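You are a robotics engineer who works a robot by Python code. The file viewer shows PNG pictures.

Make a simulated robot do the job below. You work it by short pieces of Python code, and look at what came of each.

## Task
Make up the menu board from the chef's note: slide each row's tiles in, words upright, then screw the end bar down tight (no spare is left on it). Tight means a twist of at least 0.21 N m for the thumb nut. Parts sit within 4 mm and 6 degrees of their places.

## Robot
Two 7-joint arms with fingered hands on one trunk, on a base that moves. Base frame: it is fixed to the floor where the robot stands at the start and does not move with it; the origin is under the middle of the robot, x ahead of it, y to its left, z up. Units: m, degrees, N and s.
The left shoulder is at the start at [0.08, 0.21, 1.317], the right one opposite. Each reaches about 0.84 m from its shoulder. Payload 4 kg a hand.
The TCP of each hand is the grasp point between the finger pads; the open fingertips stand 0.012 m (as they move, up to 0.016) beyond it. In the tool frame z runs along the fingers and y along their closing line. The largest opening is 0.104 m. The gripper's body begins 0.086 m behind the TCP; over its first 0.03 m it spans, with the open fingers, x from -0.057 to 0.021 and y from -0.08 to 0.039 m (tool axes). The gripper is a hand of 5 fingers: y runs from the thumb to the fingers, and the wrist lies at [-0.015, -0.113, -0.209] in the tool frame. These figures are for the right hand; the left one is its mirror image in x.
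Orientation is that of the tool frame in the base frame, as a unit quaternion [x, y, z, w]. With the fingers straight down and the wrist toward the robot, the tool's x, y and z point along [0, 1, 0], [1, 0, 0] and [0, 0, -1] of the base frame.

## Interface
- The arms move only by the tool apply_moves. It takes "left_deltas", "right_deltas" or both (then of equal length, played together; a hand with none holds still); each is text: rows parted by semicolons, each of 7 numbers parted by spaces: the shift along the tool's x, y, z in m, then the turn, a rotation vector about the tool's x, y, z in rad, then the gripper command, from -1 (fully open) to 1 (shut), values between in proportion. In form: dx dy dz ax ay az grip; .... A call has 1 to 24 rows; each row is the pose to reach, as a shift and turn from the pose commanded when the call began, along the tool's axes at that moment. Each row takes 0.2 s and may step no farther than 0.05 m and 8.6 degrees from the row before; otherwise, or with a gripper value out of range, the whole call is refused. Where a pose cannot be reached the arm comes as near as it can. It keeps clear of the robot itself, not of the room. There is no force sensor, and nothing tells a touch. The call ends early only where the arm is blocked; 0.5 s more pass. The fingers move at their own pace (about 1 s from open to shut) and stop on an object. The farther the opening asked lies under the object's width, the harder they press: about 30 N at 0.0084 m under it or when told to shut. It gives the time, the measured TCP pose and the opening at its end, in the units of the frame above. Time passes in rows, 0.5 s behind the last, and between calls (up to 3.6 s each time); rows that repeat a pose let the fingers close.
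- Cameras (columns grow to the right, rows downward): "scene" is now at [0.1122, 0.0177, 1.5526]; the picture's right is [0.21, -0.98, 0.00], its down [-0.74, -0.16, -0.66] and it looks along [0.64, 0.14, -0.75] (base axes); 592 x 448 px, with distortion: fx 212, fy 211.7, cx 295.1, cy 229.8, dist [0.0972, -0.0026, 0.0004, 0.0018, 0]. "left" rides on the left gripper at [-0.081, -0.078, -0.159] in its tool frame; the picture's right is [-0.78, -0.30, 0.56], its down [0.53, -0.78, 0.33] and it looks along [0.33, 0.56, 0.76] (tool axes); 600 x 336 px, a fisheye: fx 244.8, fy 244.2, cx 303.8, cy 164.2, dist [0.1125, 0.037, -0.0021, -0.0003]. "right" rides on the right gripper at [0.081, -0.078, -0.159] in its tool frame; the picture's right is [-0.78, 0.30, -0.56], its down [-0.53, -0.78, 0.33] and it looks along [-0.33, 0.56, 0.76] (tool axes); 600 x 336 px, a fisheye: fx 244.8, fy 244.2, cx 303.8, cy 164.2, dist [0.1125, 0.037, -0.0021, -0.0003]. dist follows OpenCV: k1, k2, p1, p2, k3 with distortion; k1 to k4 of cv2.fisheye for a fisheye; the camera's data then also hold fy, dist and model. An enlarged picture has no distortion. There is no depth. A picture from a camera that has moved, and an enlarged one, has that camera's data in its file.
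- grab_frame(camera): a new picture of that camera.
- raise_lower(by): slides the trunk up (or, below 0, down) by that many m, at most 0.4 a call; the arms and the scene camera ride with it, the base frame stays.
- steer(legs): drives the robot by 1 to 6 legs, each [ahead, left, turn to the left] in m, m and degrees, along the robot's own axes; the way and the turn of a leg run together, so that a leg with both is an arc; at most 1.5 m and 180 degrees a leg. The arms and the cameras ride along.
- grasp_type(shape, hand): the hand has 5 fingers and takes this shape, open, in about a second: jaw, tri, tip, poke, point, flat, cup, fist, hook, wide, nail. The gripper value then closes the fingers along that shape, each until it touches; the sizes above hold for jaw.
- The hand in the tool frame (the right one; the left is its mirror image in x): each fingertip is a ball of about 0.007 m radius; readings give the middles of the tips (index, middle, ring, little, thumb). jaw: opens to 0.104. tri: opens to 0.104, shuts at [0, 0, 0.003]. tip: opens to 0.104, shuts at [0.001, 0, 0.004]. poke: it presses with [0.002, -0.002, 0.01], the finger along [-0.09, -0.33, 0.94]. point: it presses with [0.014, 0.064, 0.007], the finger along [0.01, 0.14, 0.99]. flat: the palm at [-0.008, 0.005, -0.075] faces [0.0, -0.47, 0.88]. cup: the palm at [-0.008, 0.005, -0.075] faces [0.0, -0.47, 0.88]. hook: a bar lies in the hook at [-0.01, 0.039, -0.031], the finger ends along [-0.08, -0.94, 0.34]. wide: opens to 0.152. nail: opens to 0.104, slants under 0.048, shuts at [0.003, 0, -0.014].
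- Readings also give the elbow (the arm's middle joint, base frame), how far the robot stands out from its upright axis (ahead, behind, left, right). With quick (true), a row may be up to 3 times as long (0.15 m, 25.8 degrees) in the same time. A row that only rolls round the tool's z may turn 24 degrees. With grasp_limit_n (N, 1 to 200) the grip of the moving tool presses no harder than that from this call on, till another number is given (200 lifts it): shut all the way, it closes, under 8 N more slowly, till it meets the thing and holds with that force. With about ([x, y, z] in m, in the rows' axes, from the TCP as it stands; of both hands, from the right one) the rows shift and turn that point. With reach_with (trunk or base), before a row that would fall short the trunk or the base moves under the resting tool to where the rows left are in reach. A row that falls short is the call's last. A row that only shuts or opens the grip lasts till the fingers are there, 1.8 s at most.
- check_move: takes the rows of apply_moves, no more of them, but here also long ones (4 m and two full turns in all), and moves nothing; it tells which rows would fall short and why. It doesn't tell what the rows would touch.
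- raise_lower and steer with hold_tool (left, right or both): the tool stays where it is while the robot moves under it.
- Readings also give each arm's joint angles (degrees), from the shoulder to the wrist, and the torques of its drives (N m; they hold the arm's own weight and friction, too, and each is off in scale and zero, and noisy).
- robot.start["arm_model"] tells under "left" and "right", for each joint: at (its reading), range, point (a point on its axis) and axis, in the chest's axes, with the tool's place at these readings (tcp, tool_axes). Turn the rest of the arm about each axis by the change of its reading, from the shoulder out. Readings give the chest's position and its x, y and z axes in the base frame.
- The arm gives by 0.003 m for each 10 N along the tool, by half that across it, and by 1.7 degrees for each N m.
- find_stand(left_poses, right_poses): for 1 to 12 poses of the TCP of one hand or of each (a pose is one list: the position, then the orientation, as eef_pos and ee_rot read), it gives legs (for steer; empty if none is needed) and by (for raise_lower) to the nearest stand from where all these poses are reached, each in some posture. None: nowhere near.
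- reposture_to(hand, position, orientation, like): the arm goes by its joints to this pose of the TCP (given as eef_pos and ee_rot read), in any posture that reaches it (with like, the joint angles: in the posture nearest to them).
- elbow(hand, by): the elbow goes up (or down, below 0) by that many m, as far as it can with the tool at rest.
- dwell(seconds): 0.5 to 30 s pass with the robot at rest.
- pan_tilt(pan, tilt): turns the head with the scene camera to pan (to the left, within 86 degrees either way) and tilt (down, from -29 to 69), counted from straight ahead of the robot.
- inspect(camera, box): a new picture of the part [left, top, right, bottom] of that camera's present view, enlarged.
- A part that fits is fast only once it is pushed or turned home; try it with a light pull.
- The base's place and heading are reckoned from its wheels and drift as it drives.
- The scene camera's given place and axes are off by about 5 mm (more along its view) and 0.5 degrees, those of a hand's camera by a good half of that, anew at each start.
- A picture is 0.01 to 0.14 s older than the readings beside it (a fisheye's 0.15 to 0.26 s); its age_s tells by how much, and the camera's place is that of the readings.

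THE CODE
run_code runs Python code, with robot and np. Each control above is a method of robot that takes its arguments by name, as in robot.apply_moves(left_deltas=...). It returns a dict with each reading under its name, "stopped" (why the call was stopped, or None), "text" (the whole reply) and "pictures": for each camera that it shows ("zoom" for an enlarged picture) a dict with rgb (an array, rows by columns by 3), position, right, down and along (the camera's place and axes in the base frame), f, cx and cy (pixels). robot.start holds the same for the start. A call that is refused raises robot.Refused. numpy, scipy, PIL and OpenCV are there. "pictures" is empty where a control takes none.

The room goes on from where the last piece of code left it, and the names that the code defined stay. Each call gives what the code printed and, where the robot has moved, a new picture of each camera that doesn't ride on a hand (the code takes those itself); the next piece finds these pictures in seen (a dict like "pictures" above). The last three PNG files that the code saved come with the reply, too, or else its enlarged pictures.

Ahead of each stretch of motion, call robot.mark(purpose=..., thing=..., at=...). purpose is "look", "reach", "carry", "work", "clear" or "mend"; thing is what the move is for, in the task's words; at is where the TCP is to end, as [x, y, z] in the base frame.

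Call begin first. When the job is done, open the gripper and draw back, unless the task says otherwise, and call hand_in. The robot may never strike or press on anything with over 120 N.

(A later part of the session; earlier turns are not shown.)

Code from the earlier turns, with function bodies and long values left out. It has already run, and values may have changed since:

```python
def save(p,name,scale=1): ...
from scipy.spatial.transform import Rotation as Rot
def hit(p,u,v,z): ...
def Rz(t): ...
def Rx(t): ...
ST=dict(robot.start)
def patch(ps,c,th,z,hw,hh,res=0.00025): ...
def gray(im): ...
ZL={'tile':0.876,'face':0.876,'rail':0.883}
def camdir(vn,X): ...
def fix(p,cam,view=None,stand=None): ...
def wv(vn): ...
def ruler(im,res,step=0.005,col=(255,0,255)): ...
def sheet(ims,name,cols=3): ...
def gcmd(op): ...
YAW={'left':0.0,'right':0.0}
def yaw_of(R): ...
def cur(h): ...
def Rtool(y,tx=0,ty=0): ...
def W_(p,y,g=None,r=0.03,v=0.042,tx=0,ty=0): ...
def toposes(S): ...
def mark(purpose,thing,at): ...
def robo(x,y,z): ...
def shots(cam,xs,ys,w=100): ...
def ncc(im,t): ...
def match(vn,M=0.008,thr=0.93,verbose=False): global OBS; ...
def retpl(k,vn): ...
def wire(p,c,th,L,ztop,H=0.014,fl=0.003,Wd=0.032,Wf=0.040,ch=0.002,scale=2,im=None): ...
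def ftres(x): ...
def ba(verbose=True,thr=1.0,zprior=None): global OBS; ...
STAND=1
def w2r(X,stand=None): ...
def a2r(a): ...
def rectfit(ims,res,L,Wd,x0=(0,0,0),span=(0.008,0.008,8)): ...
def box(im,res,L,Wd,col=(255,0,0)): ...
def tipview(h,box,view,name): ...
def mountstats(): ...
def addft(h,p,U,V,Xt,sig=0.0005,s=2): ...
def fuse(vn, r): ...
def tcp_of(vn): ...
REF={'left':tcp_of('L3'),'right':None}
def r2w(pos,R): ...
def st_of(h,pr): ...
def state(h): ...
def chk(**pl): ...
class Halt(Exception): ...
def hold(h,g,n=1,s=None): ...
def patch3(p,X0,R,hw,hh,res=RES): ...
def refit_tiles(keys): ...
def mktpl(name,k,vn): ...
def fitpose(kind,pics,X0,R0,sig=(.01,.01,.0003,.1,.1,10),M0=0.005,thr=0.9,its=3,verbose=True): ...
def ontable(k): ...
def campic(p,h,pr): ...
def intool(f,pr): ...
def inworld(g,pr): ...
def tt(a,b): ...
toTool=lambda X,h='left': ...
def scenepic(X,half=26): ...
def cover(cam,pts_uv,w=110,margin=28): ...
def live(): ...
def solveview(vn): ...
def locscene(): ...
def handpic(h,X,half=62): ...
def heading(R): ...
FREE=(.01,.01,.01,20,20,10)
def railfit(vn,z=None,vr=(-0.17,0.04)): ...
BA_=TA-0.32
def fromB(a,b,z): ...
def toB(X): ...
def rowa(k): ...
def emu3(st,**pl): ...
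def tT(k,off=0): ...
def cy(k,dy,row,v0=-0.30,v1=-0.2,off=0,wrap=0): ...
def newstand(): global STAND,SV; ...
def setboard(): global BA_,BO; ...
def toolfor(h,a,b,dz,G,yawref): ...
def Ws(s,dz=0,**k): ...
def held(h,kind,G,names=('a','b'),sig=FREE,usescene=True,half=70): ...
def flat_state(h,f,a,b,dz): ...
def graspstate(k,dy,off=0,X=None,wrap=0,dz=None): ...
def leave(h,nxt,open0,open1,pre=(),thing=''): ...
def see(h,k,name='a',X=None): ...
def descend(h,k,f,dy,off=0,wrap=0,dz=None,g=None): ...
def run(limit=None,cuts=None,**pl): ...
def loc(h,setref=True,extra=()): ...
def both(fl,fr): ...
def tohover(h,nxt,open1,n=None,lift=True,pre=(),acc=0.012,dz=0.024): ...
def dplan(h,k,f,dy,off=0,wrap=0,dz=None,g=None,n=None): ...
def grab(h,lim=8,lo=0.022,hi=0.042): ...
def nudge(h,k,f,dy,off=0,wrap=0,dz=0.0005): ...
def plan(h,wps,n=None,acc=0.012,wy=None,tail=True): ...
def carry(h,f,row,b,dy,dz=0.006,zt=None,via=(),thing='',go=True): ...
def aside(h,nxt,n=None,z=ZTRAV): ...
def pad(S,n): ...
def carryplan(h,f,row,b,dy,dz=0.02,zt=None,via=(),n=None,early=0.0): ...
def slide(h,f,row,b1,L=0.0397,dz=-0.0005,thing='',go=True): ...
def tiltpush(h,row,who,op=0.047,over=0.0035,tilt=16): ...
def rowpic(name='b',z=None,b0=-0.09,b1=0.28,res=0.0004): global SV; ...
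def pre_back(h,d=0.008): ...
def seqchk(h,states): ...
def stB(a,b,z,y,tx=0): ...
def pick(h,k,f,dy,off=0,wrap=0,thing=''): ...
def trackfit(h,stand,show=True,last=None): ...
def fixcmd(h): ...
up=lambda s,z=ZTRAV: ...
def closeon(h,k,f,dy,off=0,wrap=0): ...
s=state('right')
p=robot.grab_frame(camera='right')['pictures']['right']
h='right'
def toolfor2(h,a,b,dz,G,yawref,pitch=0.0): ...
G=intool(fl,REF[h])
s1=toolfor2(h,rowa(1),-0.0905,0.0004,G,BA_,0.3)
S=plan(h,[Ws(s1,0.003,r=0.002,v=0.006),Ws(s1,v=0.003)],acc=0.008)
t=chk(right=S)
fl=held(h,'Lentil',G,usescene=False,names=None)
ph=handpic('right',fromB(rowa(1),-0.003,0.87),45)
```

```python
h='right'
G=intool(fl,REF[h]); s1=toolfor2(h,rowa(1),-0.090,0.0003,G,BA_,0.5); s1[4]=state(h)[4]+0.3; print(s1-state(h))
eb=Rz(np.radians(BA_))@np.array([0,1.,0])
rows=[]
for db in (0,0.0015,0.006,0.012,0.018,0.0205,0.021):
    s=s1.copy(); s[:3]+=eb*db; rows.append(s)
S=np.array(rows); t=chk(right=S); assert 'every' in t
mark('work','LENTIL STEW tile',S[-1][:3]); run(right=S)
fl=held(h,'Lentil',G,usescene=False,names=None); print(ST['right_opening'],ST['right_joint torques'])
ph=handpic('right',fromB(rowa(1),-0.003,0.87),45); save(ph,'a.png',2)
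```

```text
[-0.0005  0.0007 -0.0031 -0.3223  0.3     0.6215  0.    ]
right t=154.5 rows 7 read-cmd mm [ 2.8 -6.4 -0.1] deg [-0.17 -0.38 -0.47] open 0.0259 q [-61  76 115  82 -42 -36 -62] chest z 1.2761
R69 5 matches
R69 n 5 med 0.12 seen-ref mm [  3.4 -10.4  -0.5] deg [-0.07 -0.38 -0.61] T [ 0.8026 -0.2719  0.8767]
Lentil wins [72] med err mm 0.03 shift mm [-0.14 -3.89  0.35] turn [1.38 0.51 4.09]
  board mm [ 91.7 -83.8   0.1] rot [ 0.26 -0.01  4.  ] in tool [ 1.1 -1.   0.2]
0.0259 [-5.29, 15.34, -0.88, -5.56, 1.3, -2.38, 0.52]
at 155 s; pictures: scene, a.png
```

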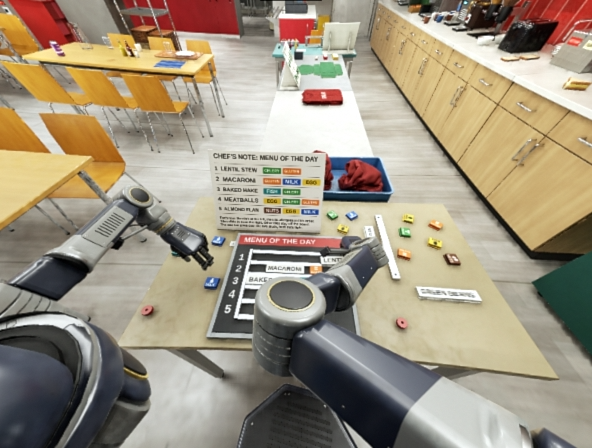

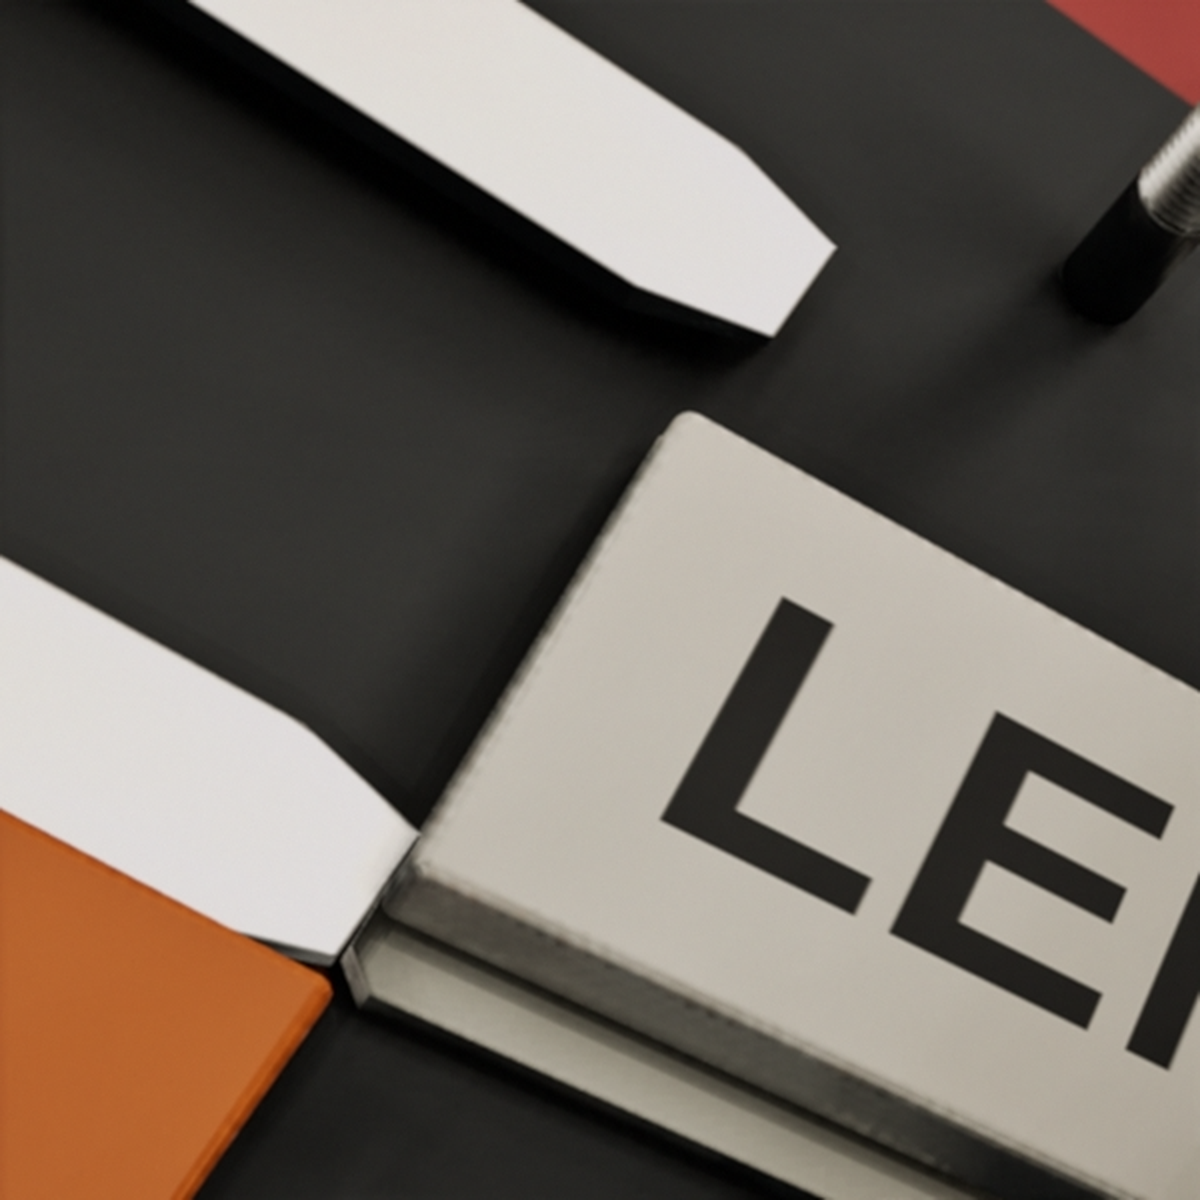

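```python
h='right'
sc=S[-1].copy(); REF[h]=(sc[:3].copy(),Rtool(*sc[3:6]))
rows=[]
for db,dz in ((-0.008,0.0005),(-0.015,0.0013),(-0.0175,0.0016),(-0.0177,0.0016)):
    s=sc.copy(); s[:3]+=eb*db; s[2]+=dz; rows.append(s)
S=np.array(rows); G=intool(fl,(fromB(*toB(fl[0]))*0+REF[h][0]-eb*0.010,REF[h][1]))
mark('mend','LENTIL STEW tile',S[-1][:3]); run(right=S)
fl=held(h,'Lentil',G,usescene=False,names=('b',)); print(ST['right_opening'],ST['right_joint torques'],ST['right_fingertips'])
ph=handpic('right',fromB(rowa(1),-0.003,0.87),45); save(ph,'a.png',2)
```

```text
right t=155.8 rows 4 read-cmd mm [-2.   4.2 -1.1] deg [ 0.17 -0.27  0.28] open 0.026 q [-59  75 114  83 -40 -39 -63] chest z 1.2757
R70 4 matches
R70 n 4 med 0.11 seen-ref mm [-0.4  1.6 -1.7] deg [ 0.3  -0.13  0.15] T [ 0.803  -0.277   0.8771]
Lentil wins [73] med err mm 0.09 shift mm [0.81 4.48 0.18] turn [  0.86   1.1  -10.69]
  board mm [ 92.3 -85.3   0.3] rot [ 1.24  1.03 -6.37] in tool [ 4.7 -0.8  0.5]
0.026 [0.89, 12.68, -3.87, -0.01, 0.49, 0.63, 0.01] [[0.0088, 0.0201, 0.0042], [-0.0093, 0.0189, 0.0043], [-0.0262, -0.0044, -0.0669], [-0.0368, -0.0059, -0.0712], [0.0039, -0.0241, 0.0046]]
at 156 s; pictures: scene, b.png, a.png
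```

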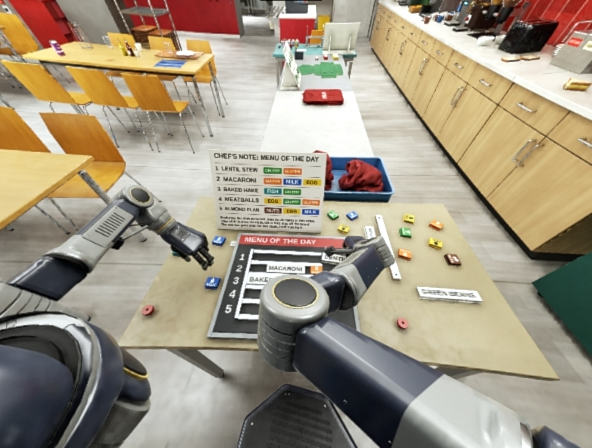

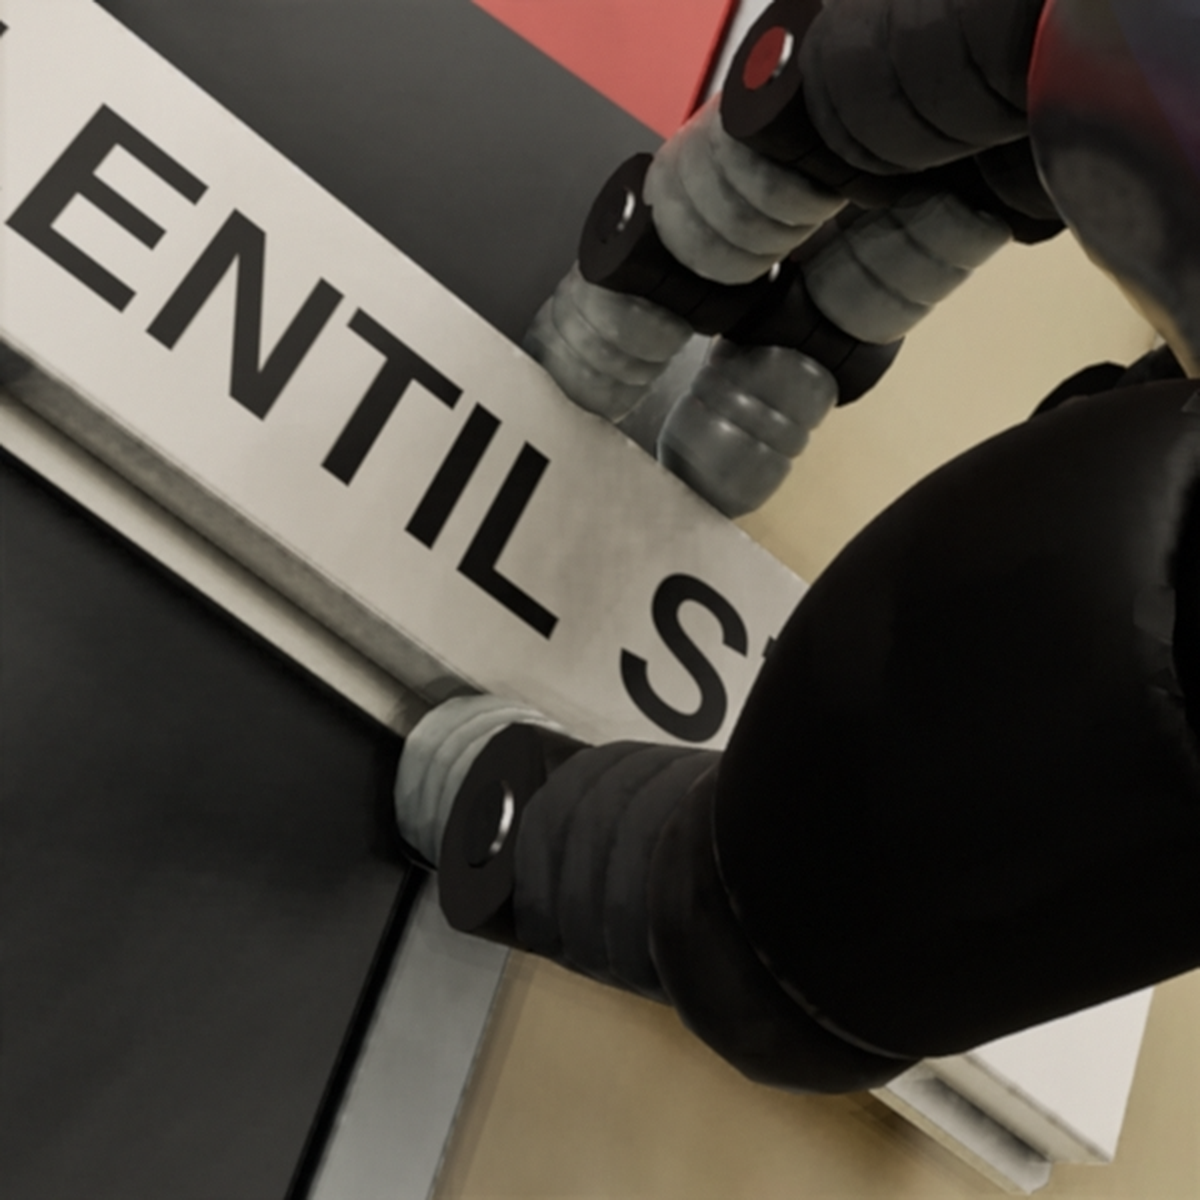

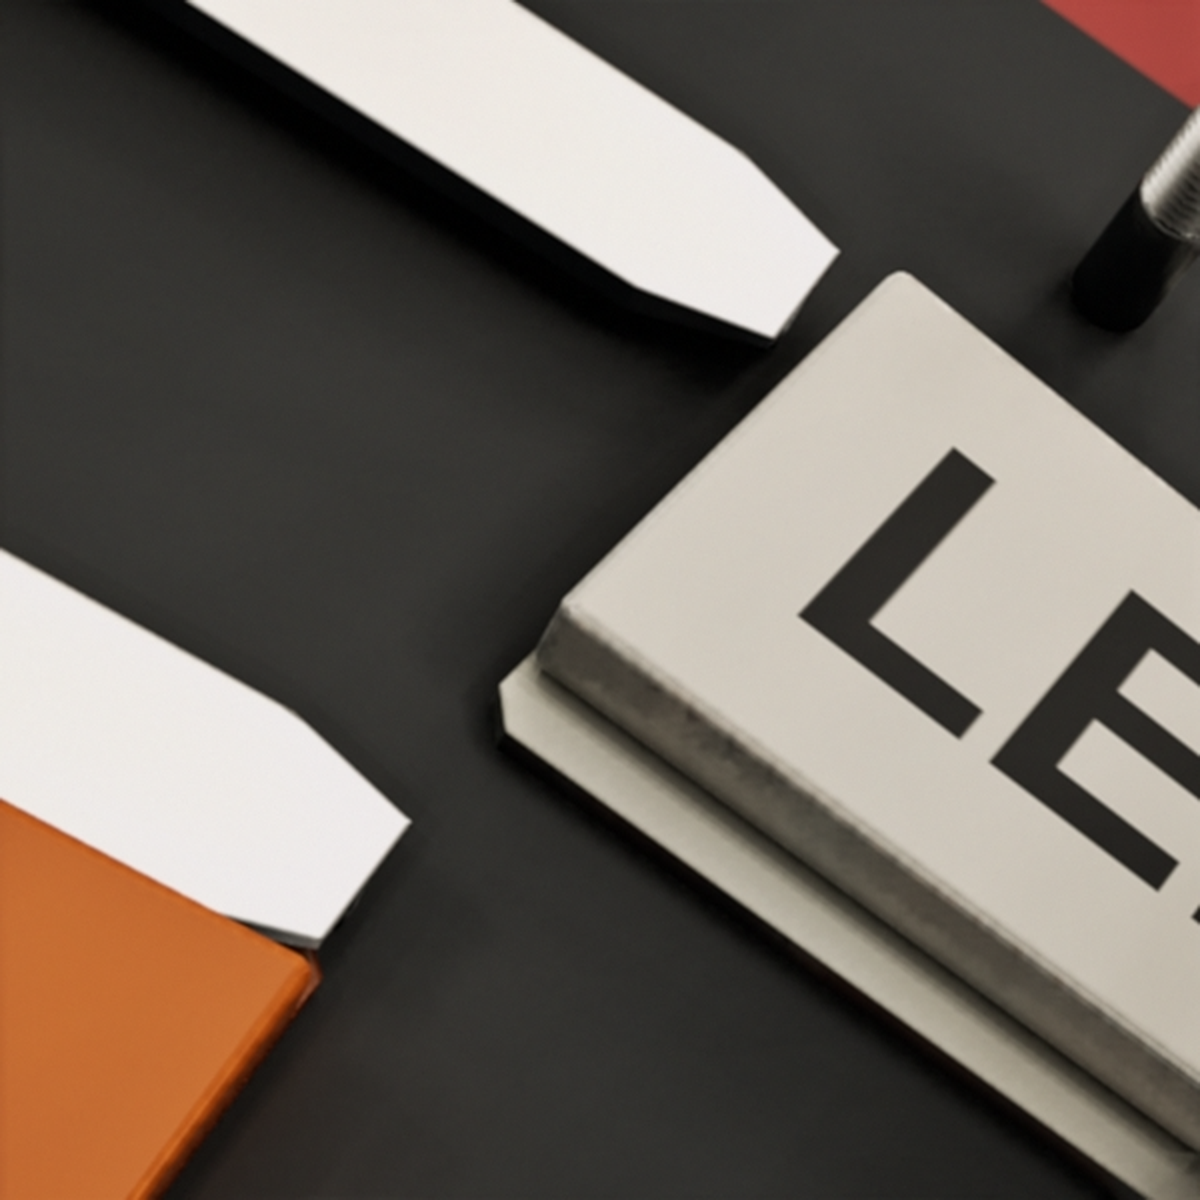

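```python
h='right'
s0=state(h); print(s0)
rows=[]
for db,dz,dp in ((0,0.003,0),(-0.003,0.004,0.5),(-0.0055,0.004,1.0),(-0.0057,0.004,1.0)):
    s=s0.copy(); s[:3]+=eb*db; s[2]+=dz; s[5]-=dp; rows.append(s)
S=np.array(rows); G=intool(fl,REF[h])
# check the sign of the pitch
f1=inworld(G,(S[-1][:3],Rtool(*S[-1][3:6]))); print('predicted rot',np.degrees(Rot.from_matrix(Rz(np.radians(-BA_))@f1[1]).as_rotvec()))
```

```text
[ 0.8494  0.0084  0.8771 19.6993 -1.218  -0.8544  1.    ]
predicted rot [ 0.2388  0.964  -6.4043]
at 156 s; pictures: none, as the robot has not moved
```

```python
mark('mend','LENTIL STEW tile',S[-1][:3]); run(right=S)
fl=held(h,'Lentil',G,usescene=False,names=('b',)); print(ST['right_opening'],ST['right_joint torques'],ST['right_fingertips'])
ph=handpic('right',fromB(rowa(1),-0.003,0.87),45); save(ph,'a.png',2)
```

```text
right t=157.0 rows 4 read-cmd mm [-0.6  0.2 -0.7] deg [-0.12  0.12  0.1 ] open 0.0263 q [-59  75 113  83 -41 -40 -63] chest z 1.2757
R71 5 matches
R71 n 5 med 0.10 seen-ref mm [-0.2 -1.1 -0.8] deg [0.   0.02 0.19] T [ 0.8024 -0.2837  0.8803]
Lentil wins [71] med err mm 0.04 shift mm [ 0.1  -1.51 -0.34] turn [-0.3  -1.3   2.84]
  board mm [ 91.7 -93.5   3. ] rot [ 0.08 -0.29 -3.56] in tool [ 3.2 -0.9  0.9]
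0.0263 [0.76, 12.89, -4.72, -0.13, 0.71, 0.52, 0.02] [[0.009, 0.0196, 0.0045], [-0.0093, 0.0189, 0.0043], [-0.0262, -0.0044, -0.0669], [-0.0368, -0.0059, -0.0712], [0.0013, -0.024, 0.0029]]
at 157 s; pictures: scene, b.png, a.png
```

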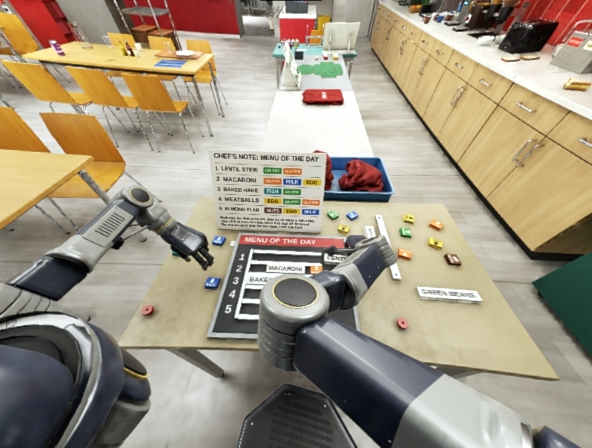

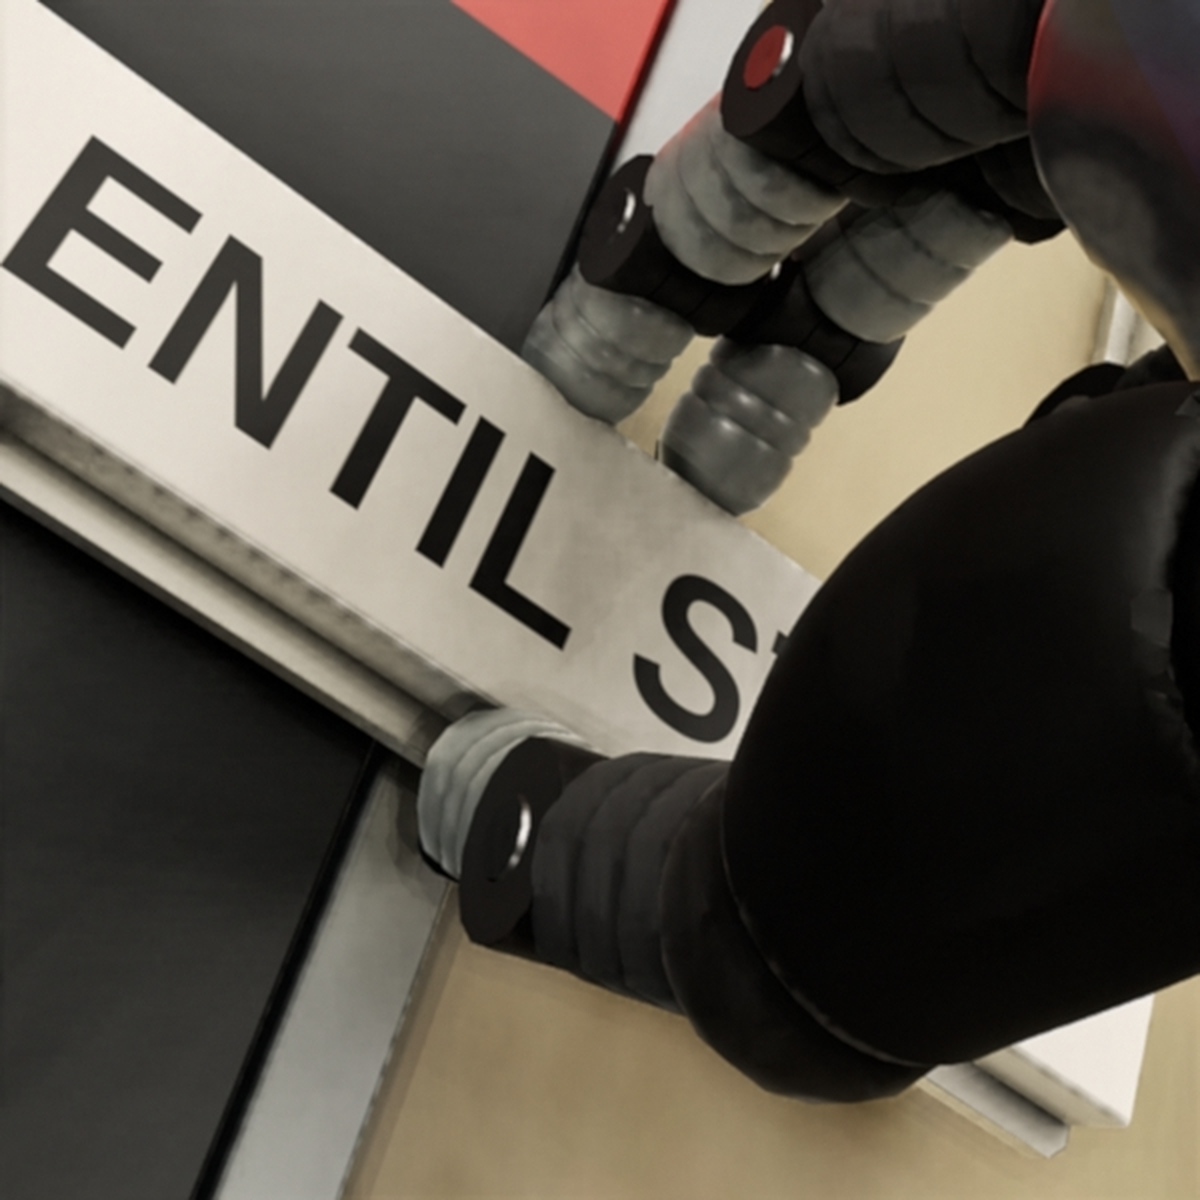

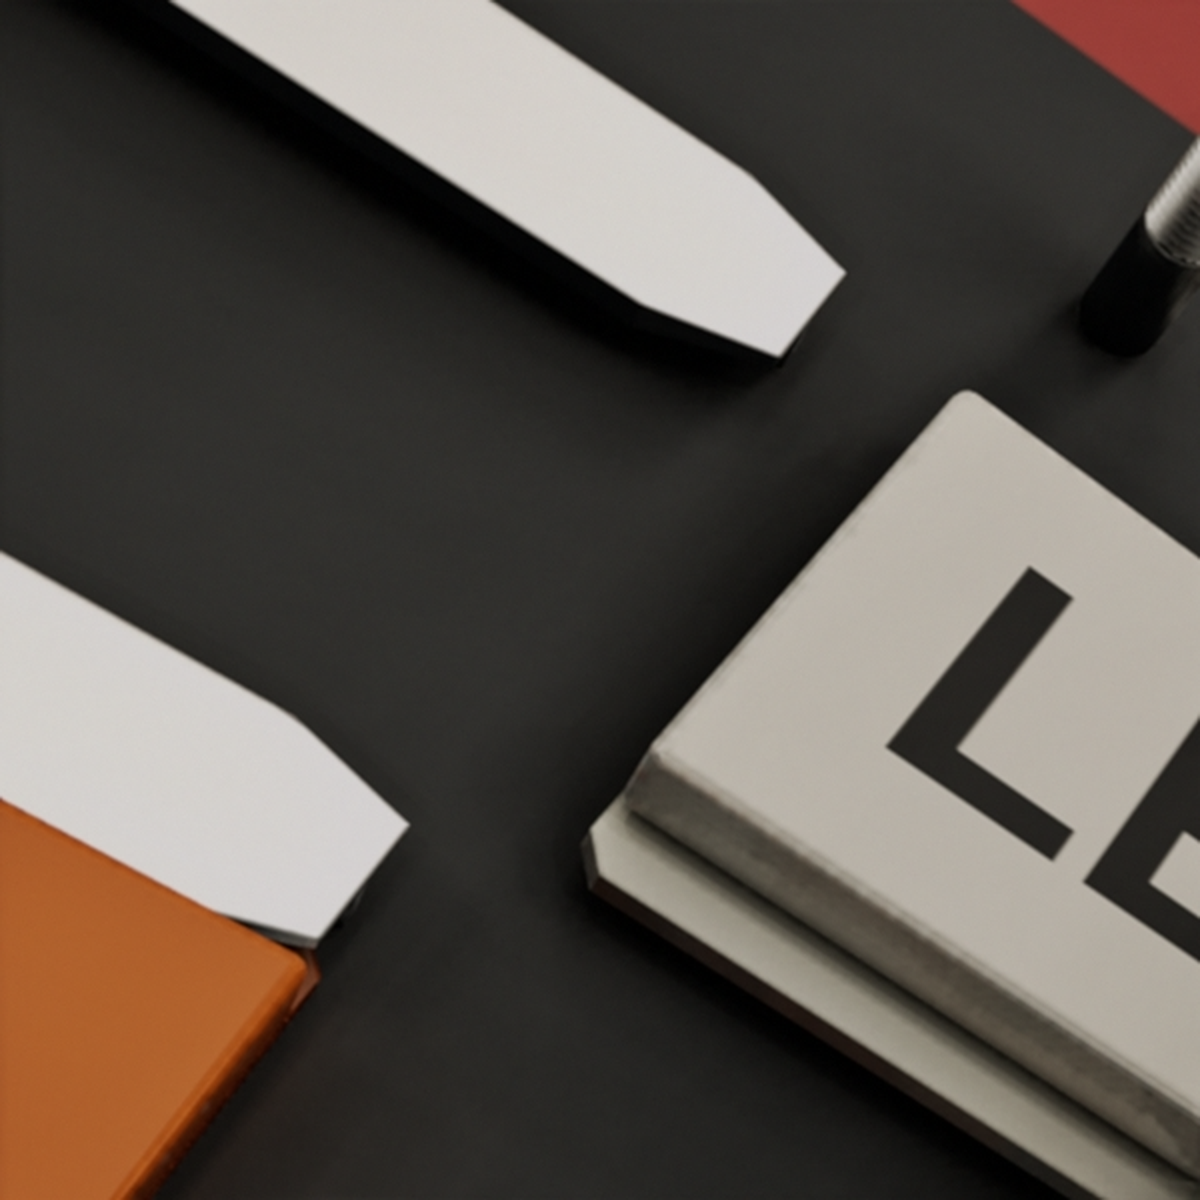

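```python
h='right'
G=intool(fl,REF[h]); s1=toolfor2(h,rowa(1),-0.0885,0.0021,G,BA_,1.8); s0=state(h); print(s1-s0)
S=np.array([s0+(s1-s0)*k for k in (0.4,0.85,0.99,1)]); t=chk(right=S); assert 'every' in t
mark('mend','LENTIL STEW tile',S[-1][:3]); run(right=S)
fl=held(h,'Lentil',G,usescene=False,names=None); print(ST['right_opening'],ST['right_joint torques'],ST['right_fingertips'][4])
ph=handpic('right',fromB(rowa(1),-0.003,0.87),45); save(ph,'a.png',2)
```

```text
[-0.0011  0.005  -0.0008  3.5887  0.4215 -1.8673  0.    ]
right t=157.9 rows 4 read-cmd mm [-1.2  1.  -1.1] deg [ 0.18 -0.19 -0.23] open 0.0258 q [-60  75 113  82 -41 -40 -66] chest z 1.2777
R72 5 matches
R72 n 3 med 0.39 seen-ref mm [ 0.9 -1.4  0.3] deg [-0.47 -0.03  0.01] T [ 0.8034 -0.2802  0.8797]
Lentil wins [73] med err mm 0.03 shift mm [ 0.29 -1.   -0.11] turn [0.91 0.48 2.61]
  board mm [ 92.8 -91.1   2.3] rot [-0.88  0.49  2.14] in tool [ 2.1 -0.6  1.1]
0.0258 [0.4, 13.19, -4.68, 0.41, 0.64, 0.44, -0.03] [-0.0003, -0.0234, 0.0031]
at 158 s; pictures: scene, a.png
```

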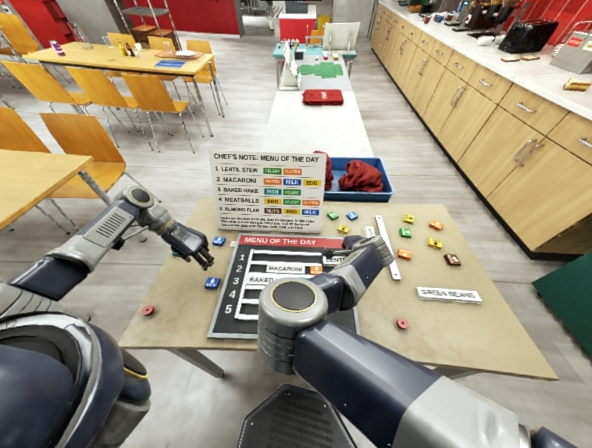

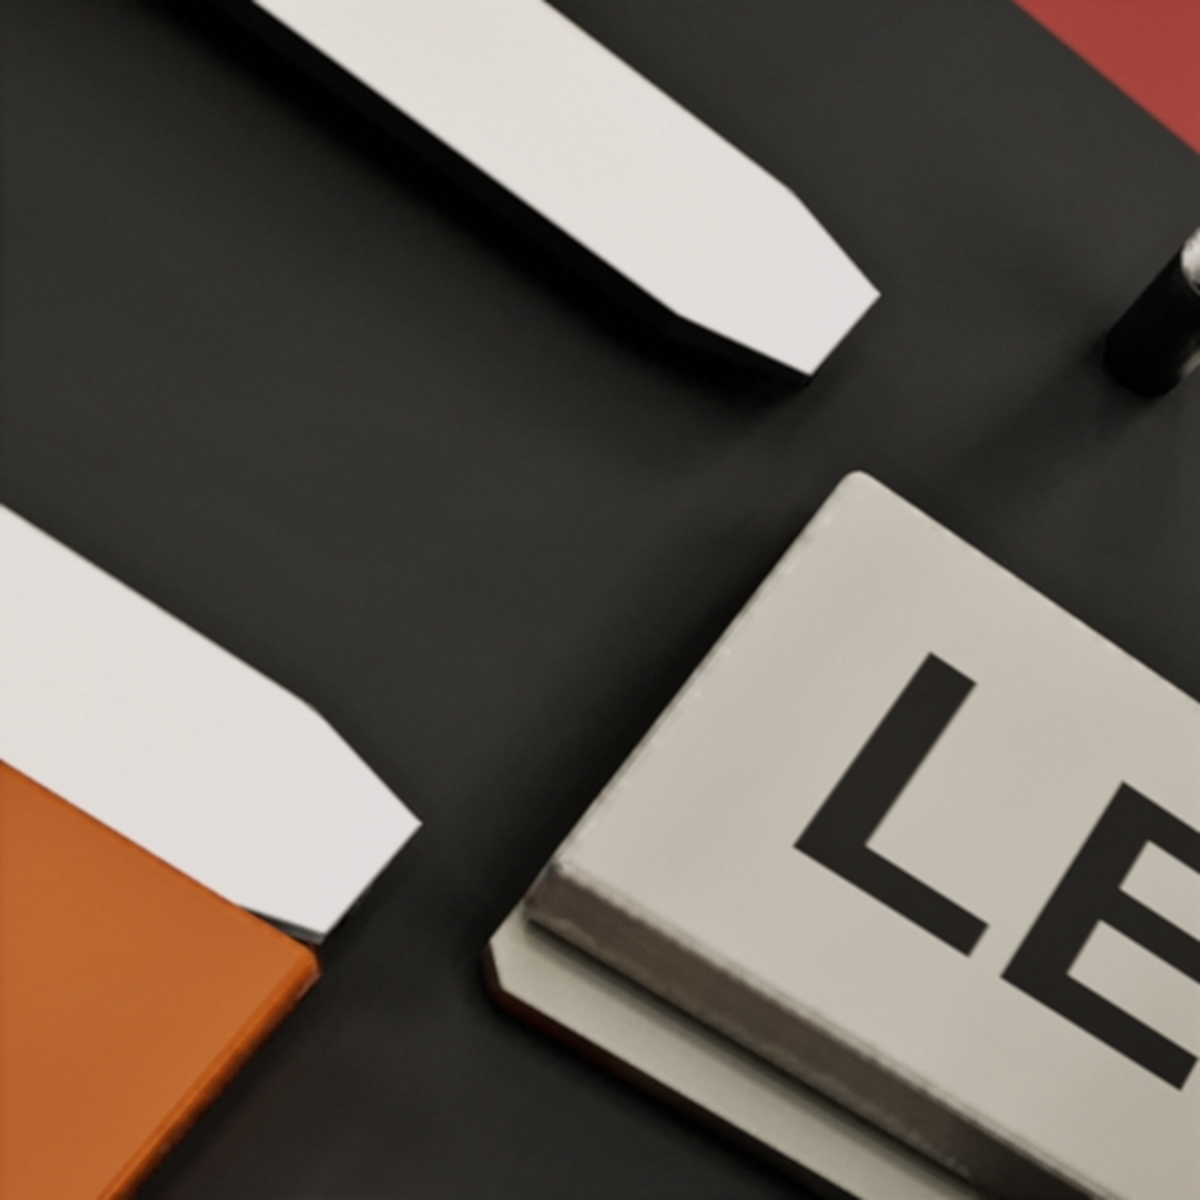

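```python
for u,v in ((810,376),(880,294),(421,824),(324,935)): print((toB(hit(ph,u/2,v/2,0.8712))*1e3).round(1))
pS=fix(scenepic(fromB(rowa(1),-0.02,0.876),20),'scene',locscene(),STAND); save(pS,'b.png',2)
ph2=handpic('right',REF['right'][0],70)
f2=fitpose('Lentil',[ph,ph2,pS],*fl,sig=FREE,M0=0.003)
for q in (fl,f2):
    tip=q[0]+q[1][:,1]*0.0847; print((toB(q[0])*1e3).round(1),(toB(tip)*1e3).round(1),np.degrees(Rot.from_matrix(Rz(np.radians(-BA_))@q[1]).as_rotvec()).round(2))
```

```text
[111.6  -0.4 871.2]
[119.7  -0.3 871.2]
[ 73.6  -0.6 871.2]
[ 65.6  -0.6 871.2]
S73 23 matches
S73 0.1866413648422158 [ 0.0019  0.0009  0.0009  0.0013 -0.0007  0.0006]
Lentil wins [16, 73, 0] med err mm 0.04 shift mm [-0.01  0.01  0.02] turn [0.04 0.05 0.01]
[ 92.8 -91.1 878.5] [ 89.6  -6.5 877.3] [-0.88  0.49  2.14]
[ 92.8 -91.1 878.6] [ 89.6  -6.5 877.3] [-0.85  0.55  2.15]
at 158 s; pictures: b.png
```

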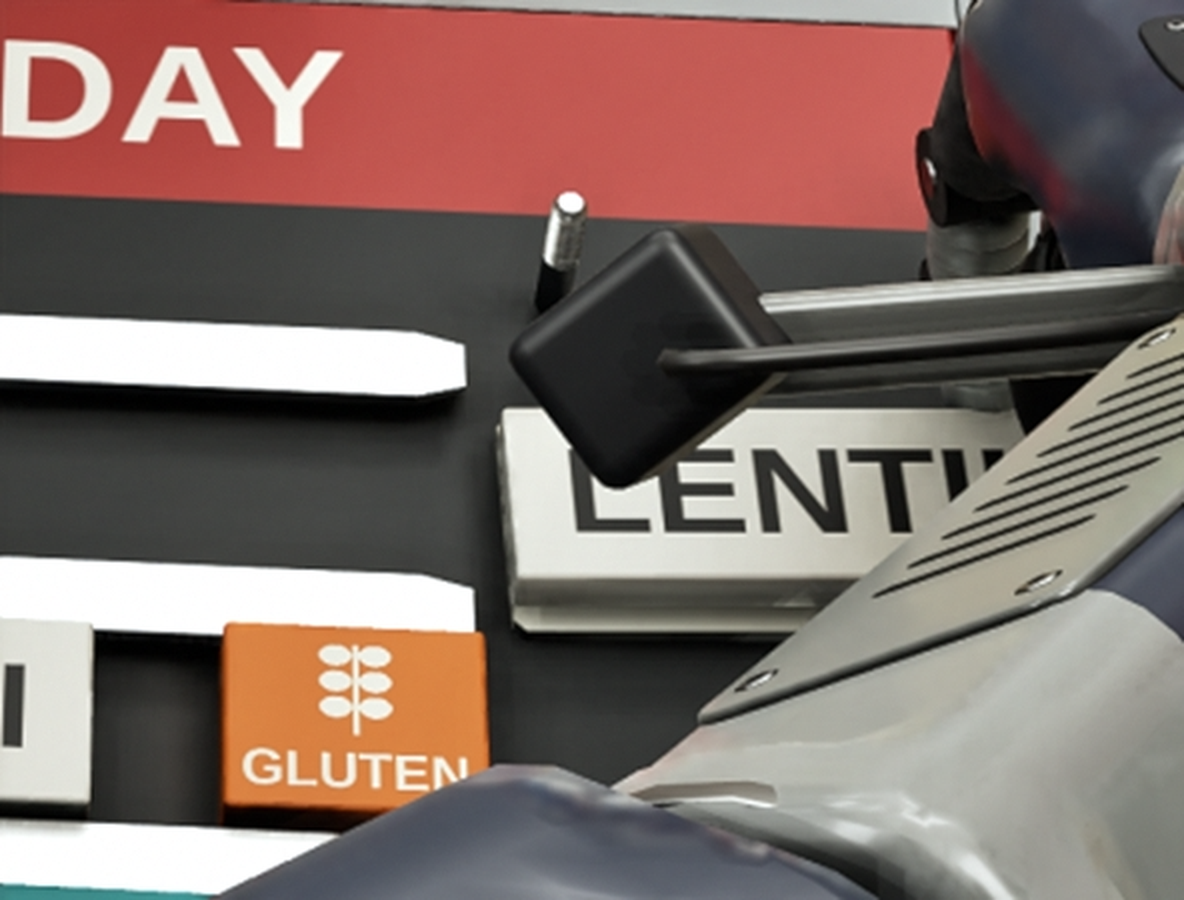

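```python
h='right'
G=intool(fl,REF[h]); s1=toolfor2(h,0.0927,-0.0875,0.0019,G,BA_,1.6); s0=state(h); print(s1-s0)
S=np.array([s0+(s1-s0)*k for k in (0.5,0.97,1)]); t=chk(right=S); assert 'every' in t
mark('mend','LENTIL STEW tile',S[-1][:3]); run(right=S)
fl=held(h,'Lentil',G,usescene=False,names=None); print(ST['right_opening'],ST['right_joint torques'],ST['right_fingertips'][4])
tip=fl[0]+fl[1][:,1]*0.0847; print('tip',(toB(tip)*1e3).round(1))
ph=handpic('right',fromB(rowa(1),-0.003,0.87),45); save(ph,'a.png',2)
```

```text
[-0.0014  0.0033 -0.0004 -2.1166 -0.4912 -0.7385  0.    ]
right t=158.8 rows 3 read-cmd mm [-2.1  3.4 -0.4] deg [ 0.3  -0.04 -0.1 ] open 0.0258 q [-61  75 114  82 -43 -36 -62] chest z 1.2776
R74 4 matches
R74 n 3 med 0.19 seen-ref mm [-0.2  1.9 -1.1] deg [ 0.55 -0.04 -0.27] T [ 0.8037 -0.2747  0.8783]
Lentil wins [73] med err mm 0.03 shift mm [-0.02 -0.02  0.06] turn [ 1.19  0.17 -0.04]
  board mm [ 93.1 -85.7   0.8] rot [-0.68  0.11  0.5 ] in tool [ 2.1 -0.7  1. ]
0.0258 [0.46, 13.6, -4.34, 0.03, 0.51, 0.69, 0.06] [-0.0003, -0.0234, 0.0031]
tip [ 92.4  -1.  876.1]
at 159 s; pictures: scene, a.png
```

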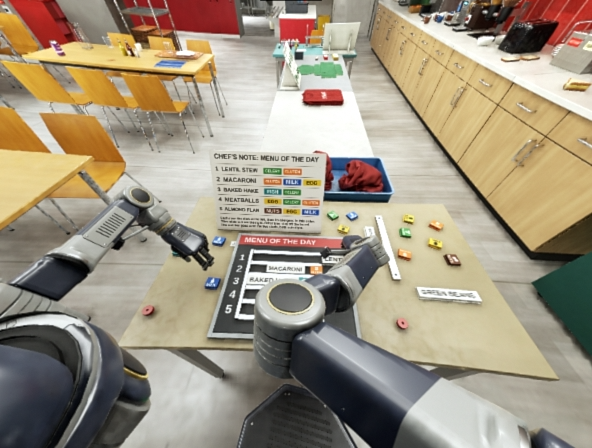

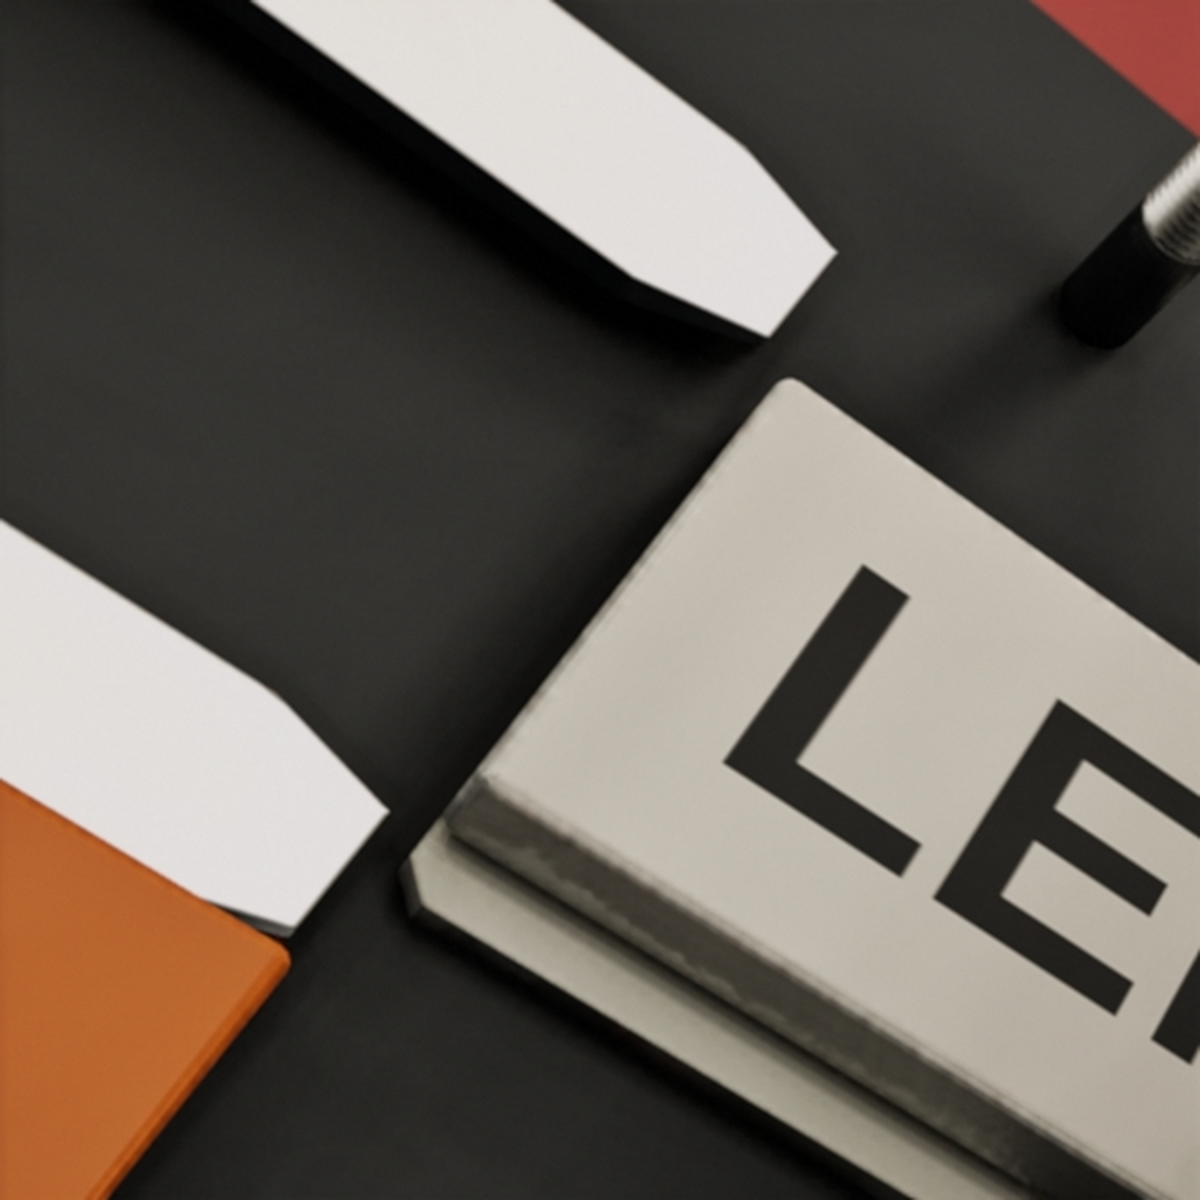

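```python
h='right'
G=intool(fl,REF[h]); s0=state(h); s0[2]+=0.0005; s0[5]-=0.3
rows=[]
for db in (0.002,0.007,0.013,0.0175,0.018):
    s=s0.copy(); s[:3]+=eb*db; rows.append(s)
S=np.array(rows); mark('work','LENTIL STEW tile',S[-1][:3]); run(right=S)
fl=held(h,'Lentil',G,usescene=False,names=None); print(ST['right_opening'],ST['right_joint torques'],ST['right_fingertips'][4])
tip=fl[0]+fl[1][:,1]*0.0847; print('tip',(toB(tip)*1e3).round(1))
ph=handpic('right',fromB(rowa(1),-0.003,0.87),45); save(ph,'a.png',2)
```

```text
right t=160.2 rows 5 read-cmd mm [-2.2  1.3  1.3] deg [-0.31  0.18 -0.08] open 0.0258 q [-63  76 114  82 -46 -34 -59] chest z 1.2776
R75 4 matches
R75 n 4 med 0.12 seen-ref mm [-0.1 -0.7 -0.2] deg [-0.32  0.09 -0.05] T [ 0.8035 -0.2573  0.8786]
Lentil wins [76] med err mm 0.04 shift mm [ 0.02 -0.03 -0.03] turn [ 0.54  0.09 -0.09]
  board mm [ 92.8 -68.3   1.1] rot [-0.49  0.28  0.09] in tool [ 2.1 -0.6  1. ]
0.0258 [0.52, 13.66, -4.58, 0.2, 0.48, 0.55, 0.01] [-0.0003, -0.0234, 0.0031]
tip [ 92.7  16.4 876.6]
at 160 s; pictures: scene, a.png
```

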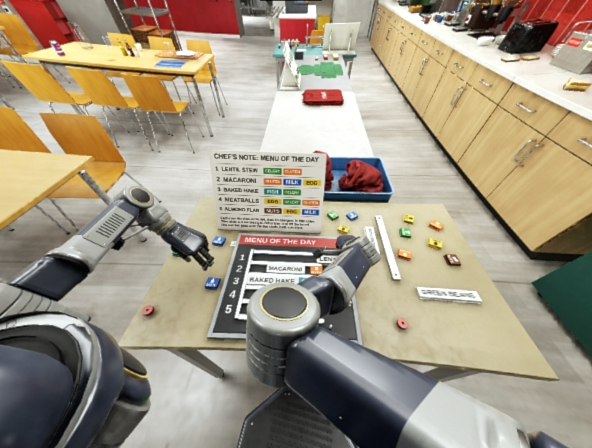

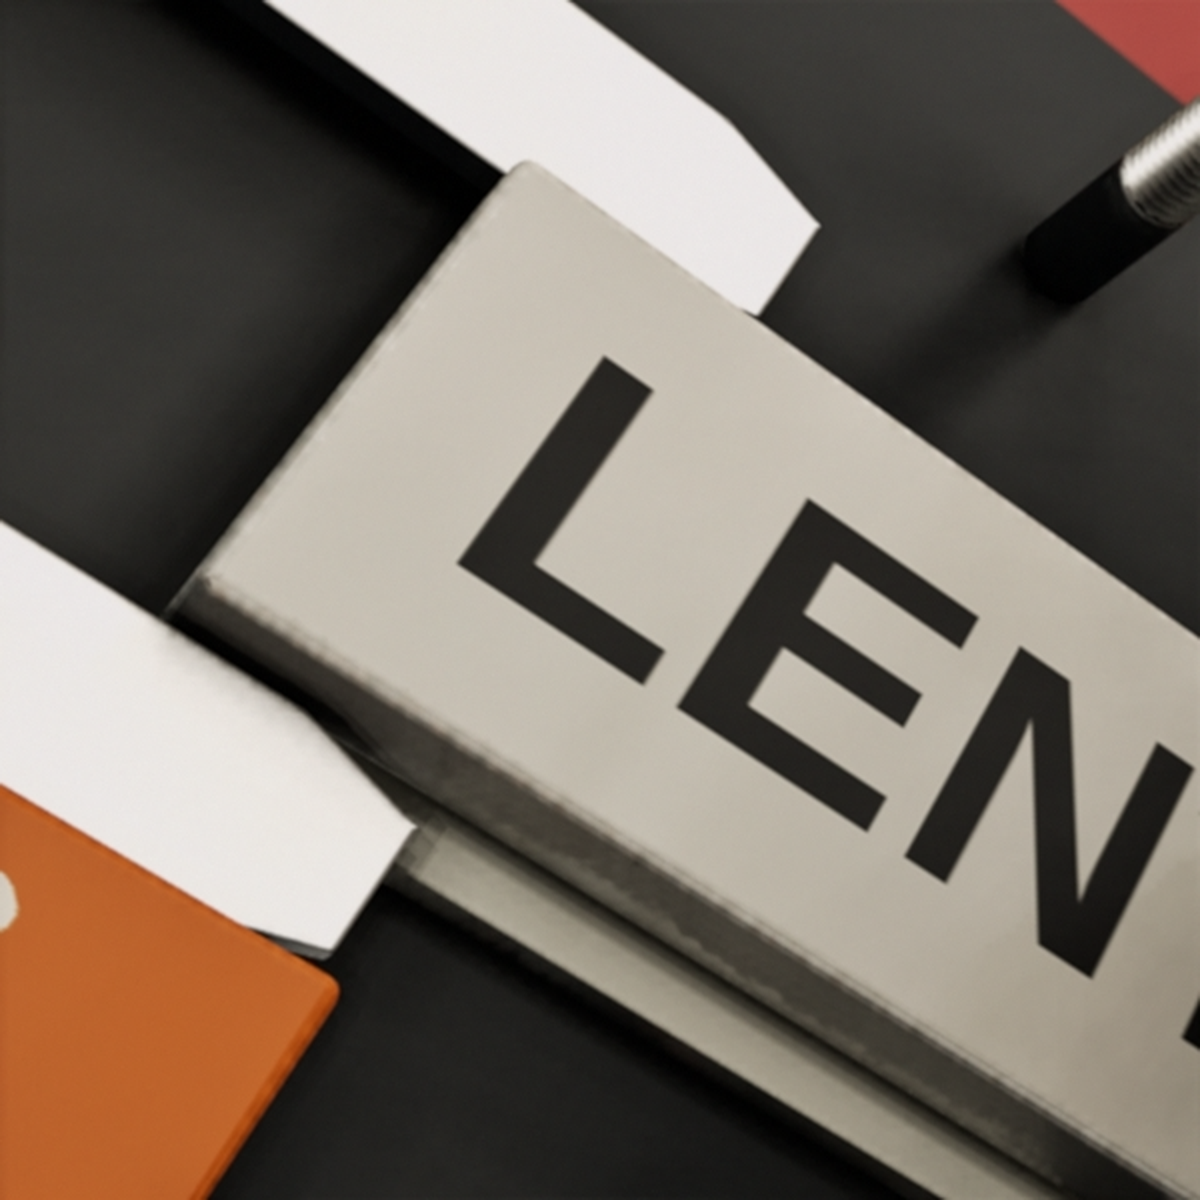

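```python
h='right'
G=intool(fl,REF[h]); s0=state(h); s1=s0.copy(); s1[:3]+=Rz(np.radians(BA_))@np.array([-0.0004,-0.0395-toB(REF[h][0])[1],-0.0004]); s1[5]+=0.8
S=plan(h,[Ws(s1,v=0.009)],acc=0.008); t=chk(right=S); assert 'every' in t
mark('work','LENTIL STEW tile',S[-1][:3]); run(right=S)
fl=held(h,'Lentil',G,usescene=False); print(ST['right_opening'],toB(REF[h][0]),ST['right_joint torques'])
p=robot.grab_frame(camera='right')['pictures']['right']; save(p,'b.png',2)
print(ST['robot x, y, heading'], ST.get('right_elbow'), [k for k in ST])
```

```text
right t=161.8 rows 6 read-cmd mm [-0.6  1.7  0.9] deg [ 0.17 -0.2  -0.07] open 0.0259 q [-65  78 116  80 -50 -30 -55] chest z 1.2797
R76 5 matches
R76 n 5 med 0.08 seen-ref mm [-0.4  0.5  0.2] deg [ 0.1  -0.14  0.12] T [ 0.803  -0.2259  0.8784]
Lentil wins [74] med err mm 0.03 shift mm [-0.13  0.68 -0.01] turn [-0.52 -0.16 -0.35]
  board mm [ 92.1 -36.2   0.9] rot [-0.09  0.01 -0.14] in tool [ 2.8 -0.7  1. ]
0.0259 [ 0.0929 -0.0389  0.8784] [1.12, 13.99, -4.43, -0.62, 0.43, 0.7, 0.05]
[0.2848, -0.0224, 9.9] [0.4558, 0.0714, 1.2241] ['stopped', 'text', 'time', 'left_eef_pos', 'left_ee_rot', 'left_opening', 'left_shape', 'left_fingertips', 'left_joint angles', 'left_joint torques', 'left_elbow', 'right_eef_pos', 'right_ee_rot', 'right_opening', 'right_shape', 'right_fingertips', 'right_joint angles', 'right_joint torques', 'right_elbow', 'trunk travel left (down, up)', 'robot x, y, heading', 'stands out', 'chest position', 'chest axes', 'head pan, tilt', 'pictures', 'arm_model', "left joints allow a turn about the tool's z of", "right joints allow a turn about the tool's z of"]
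at 162 s; pictures: scene, a.png, b.png
```

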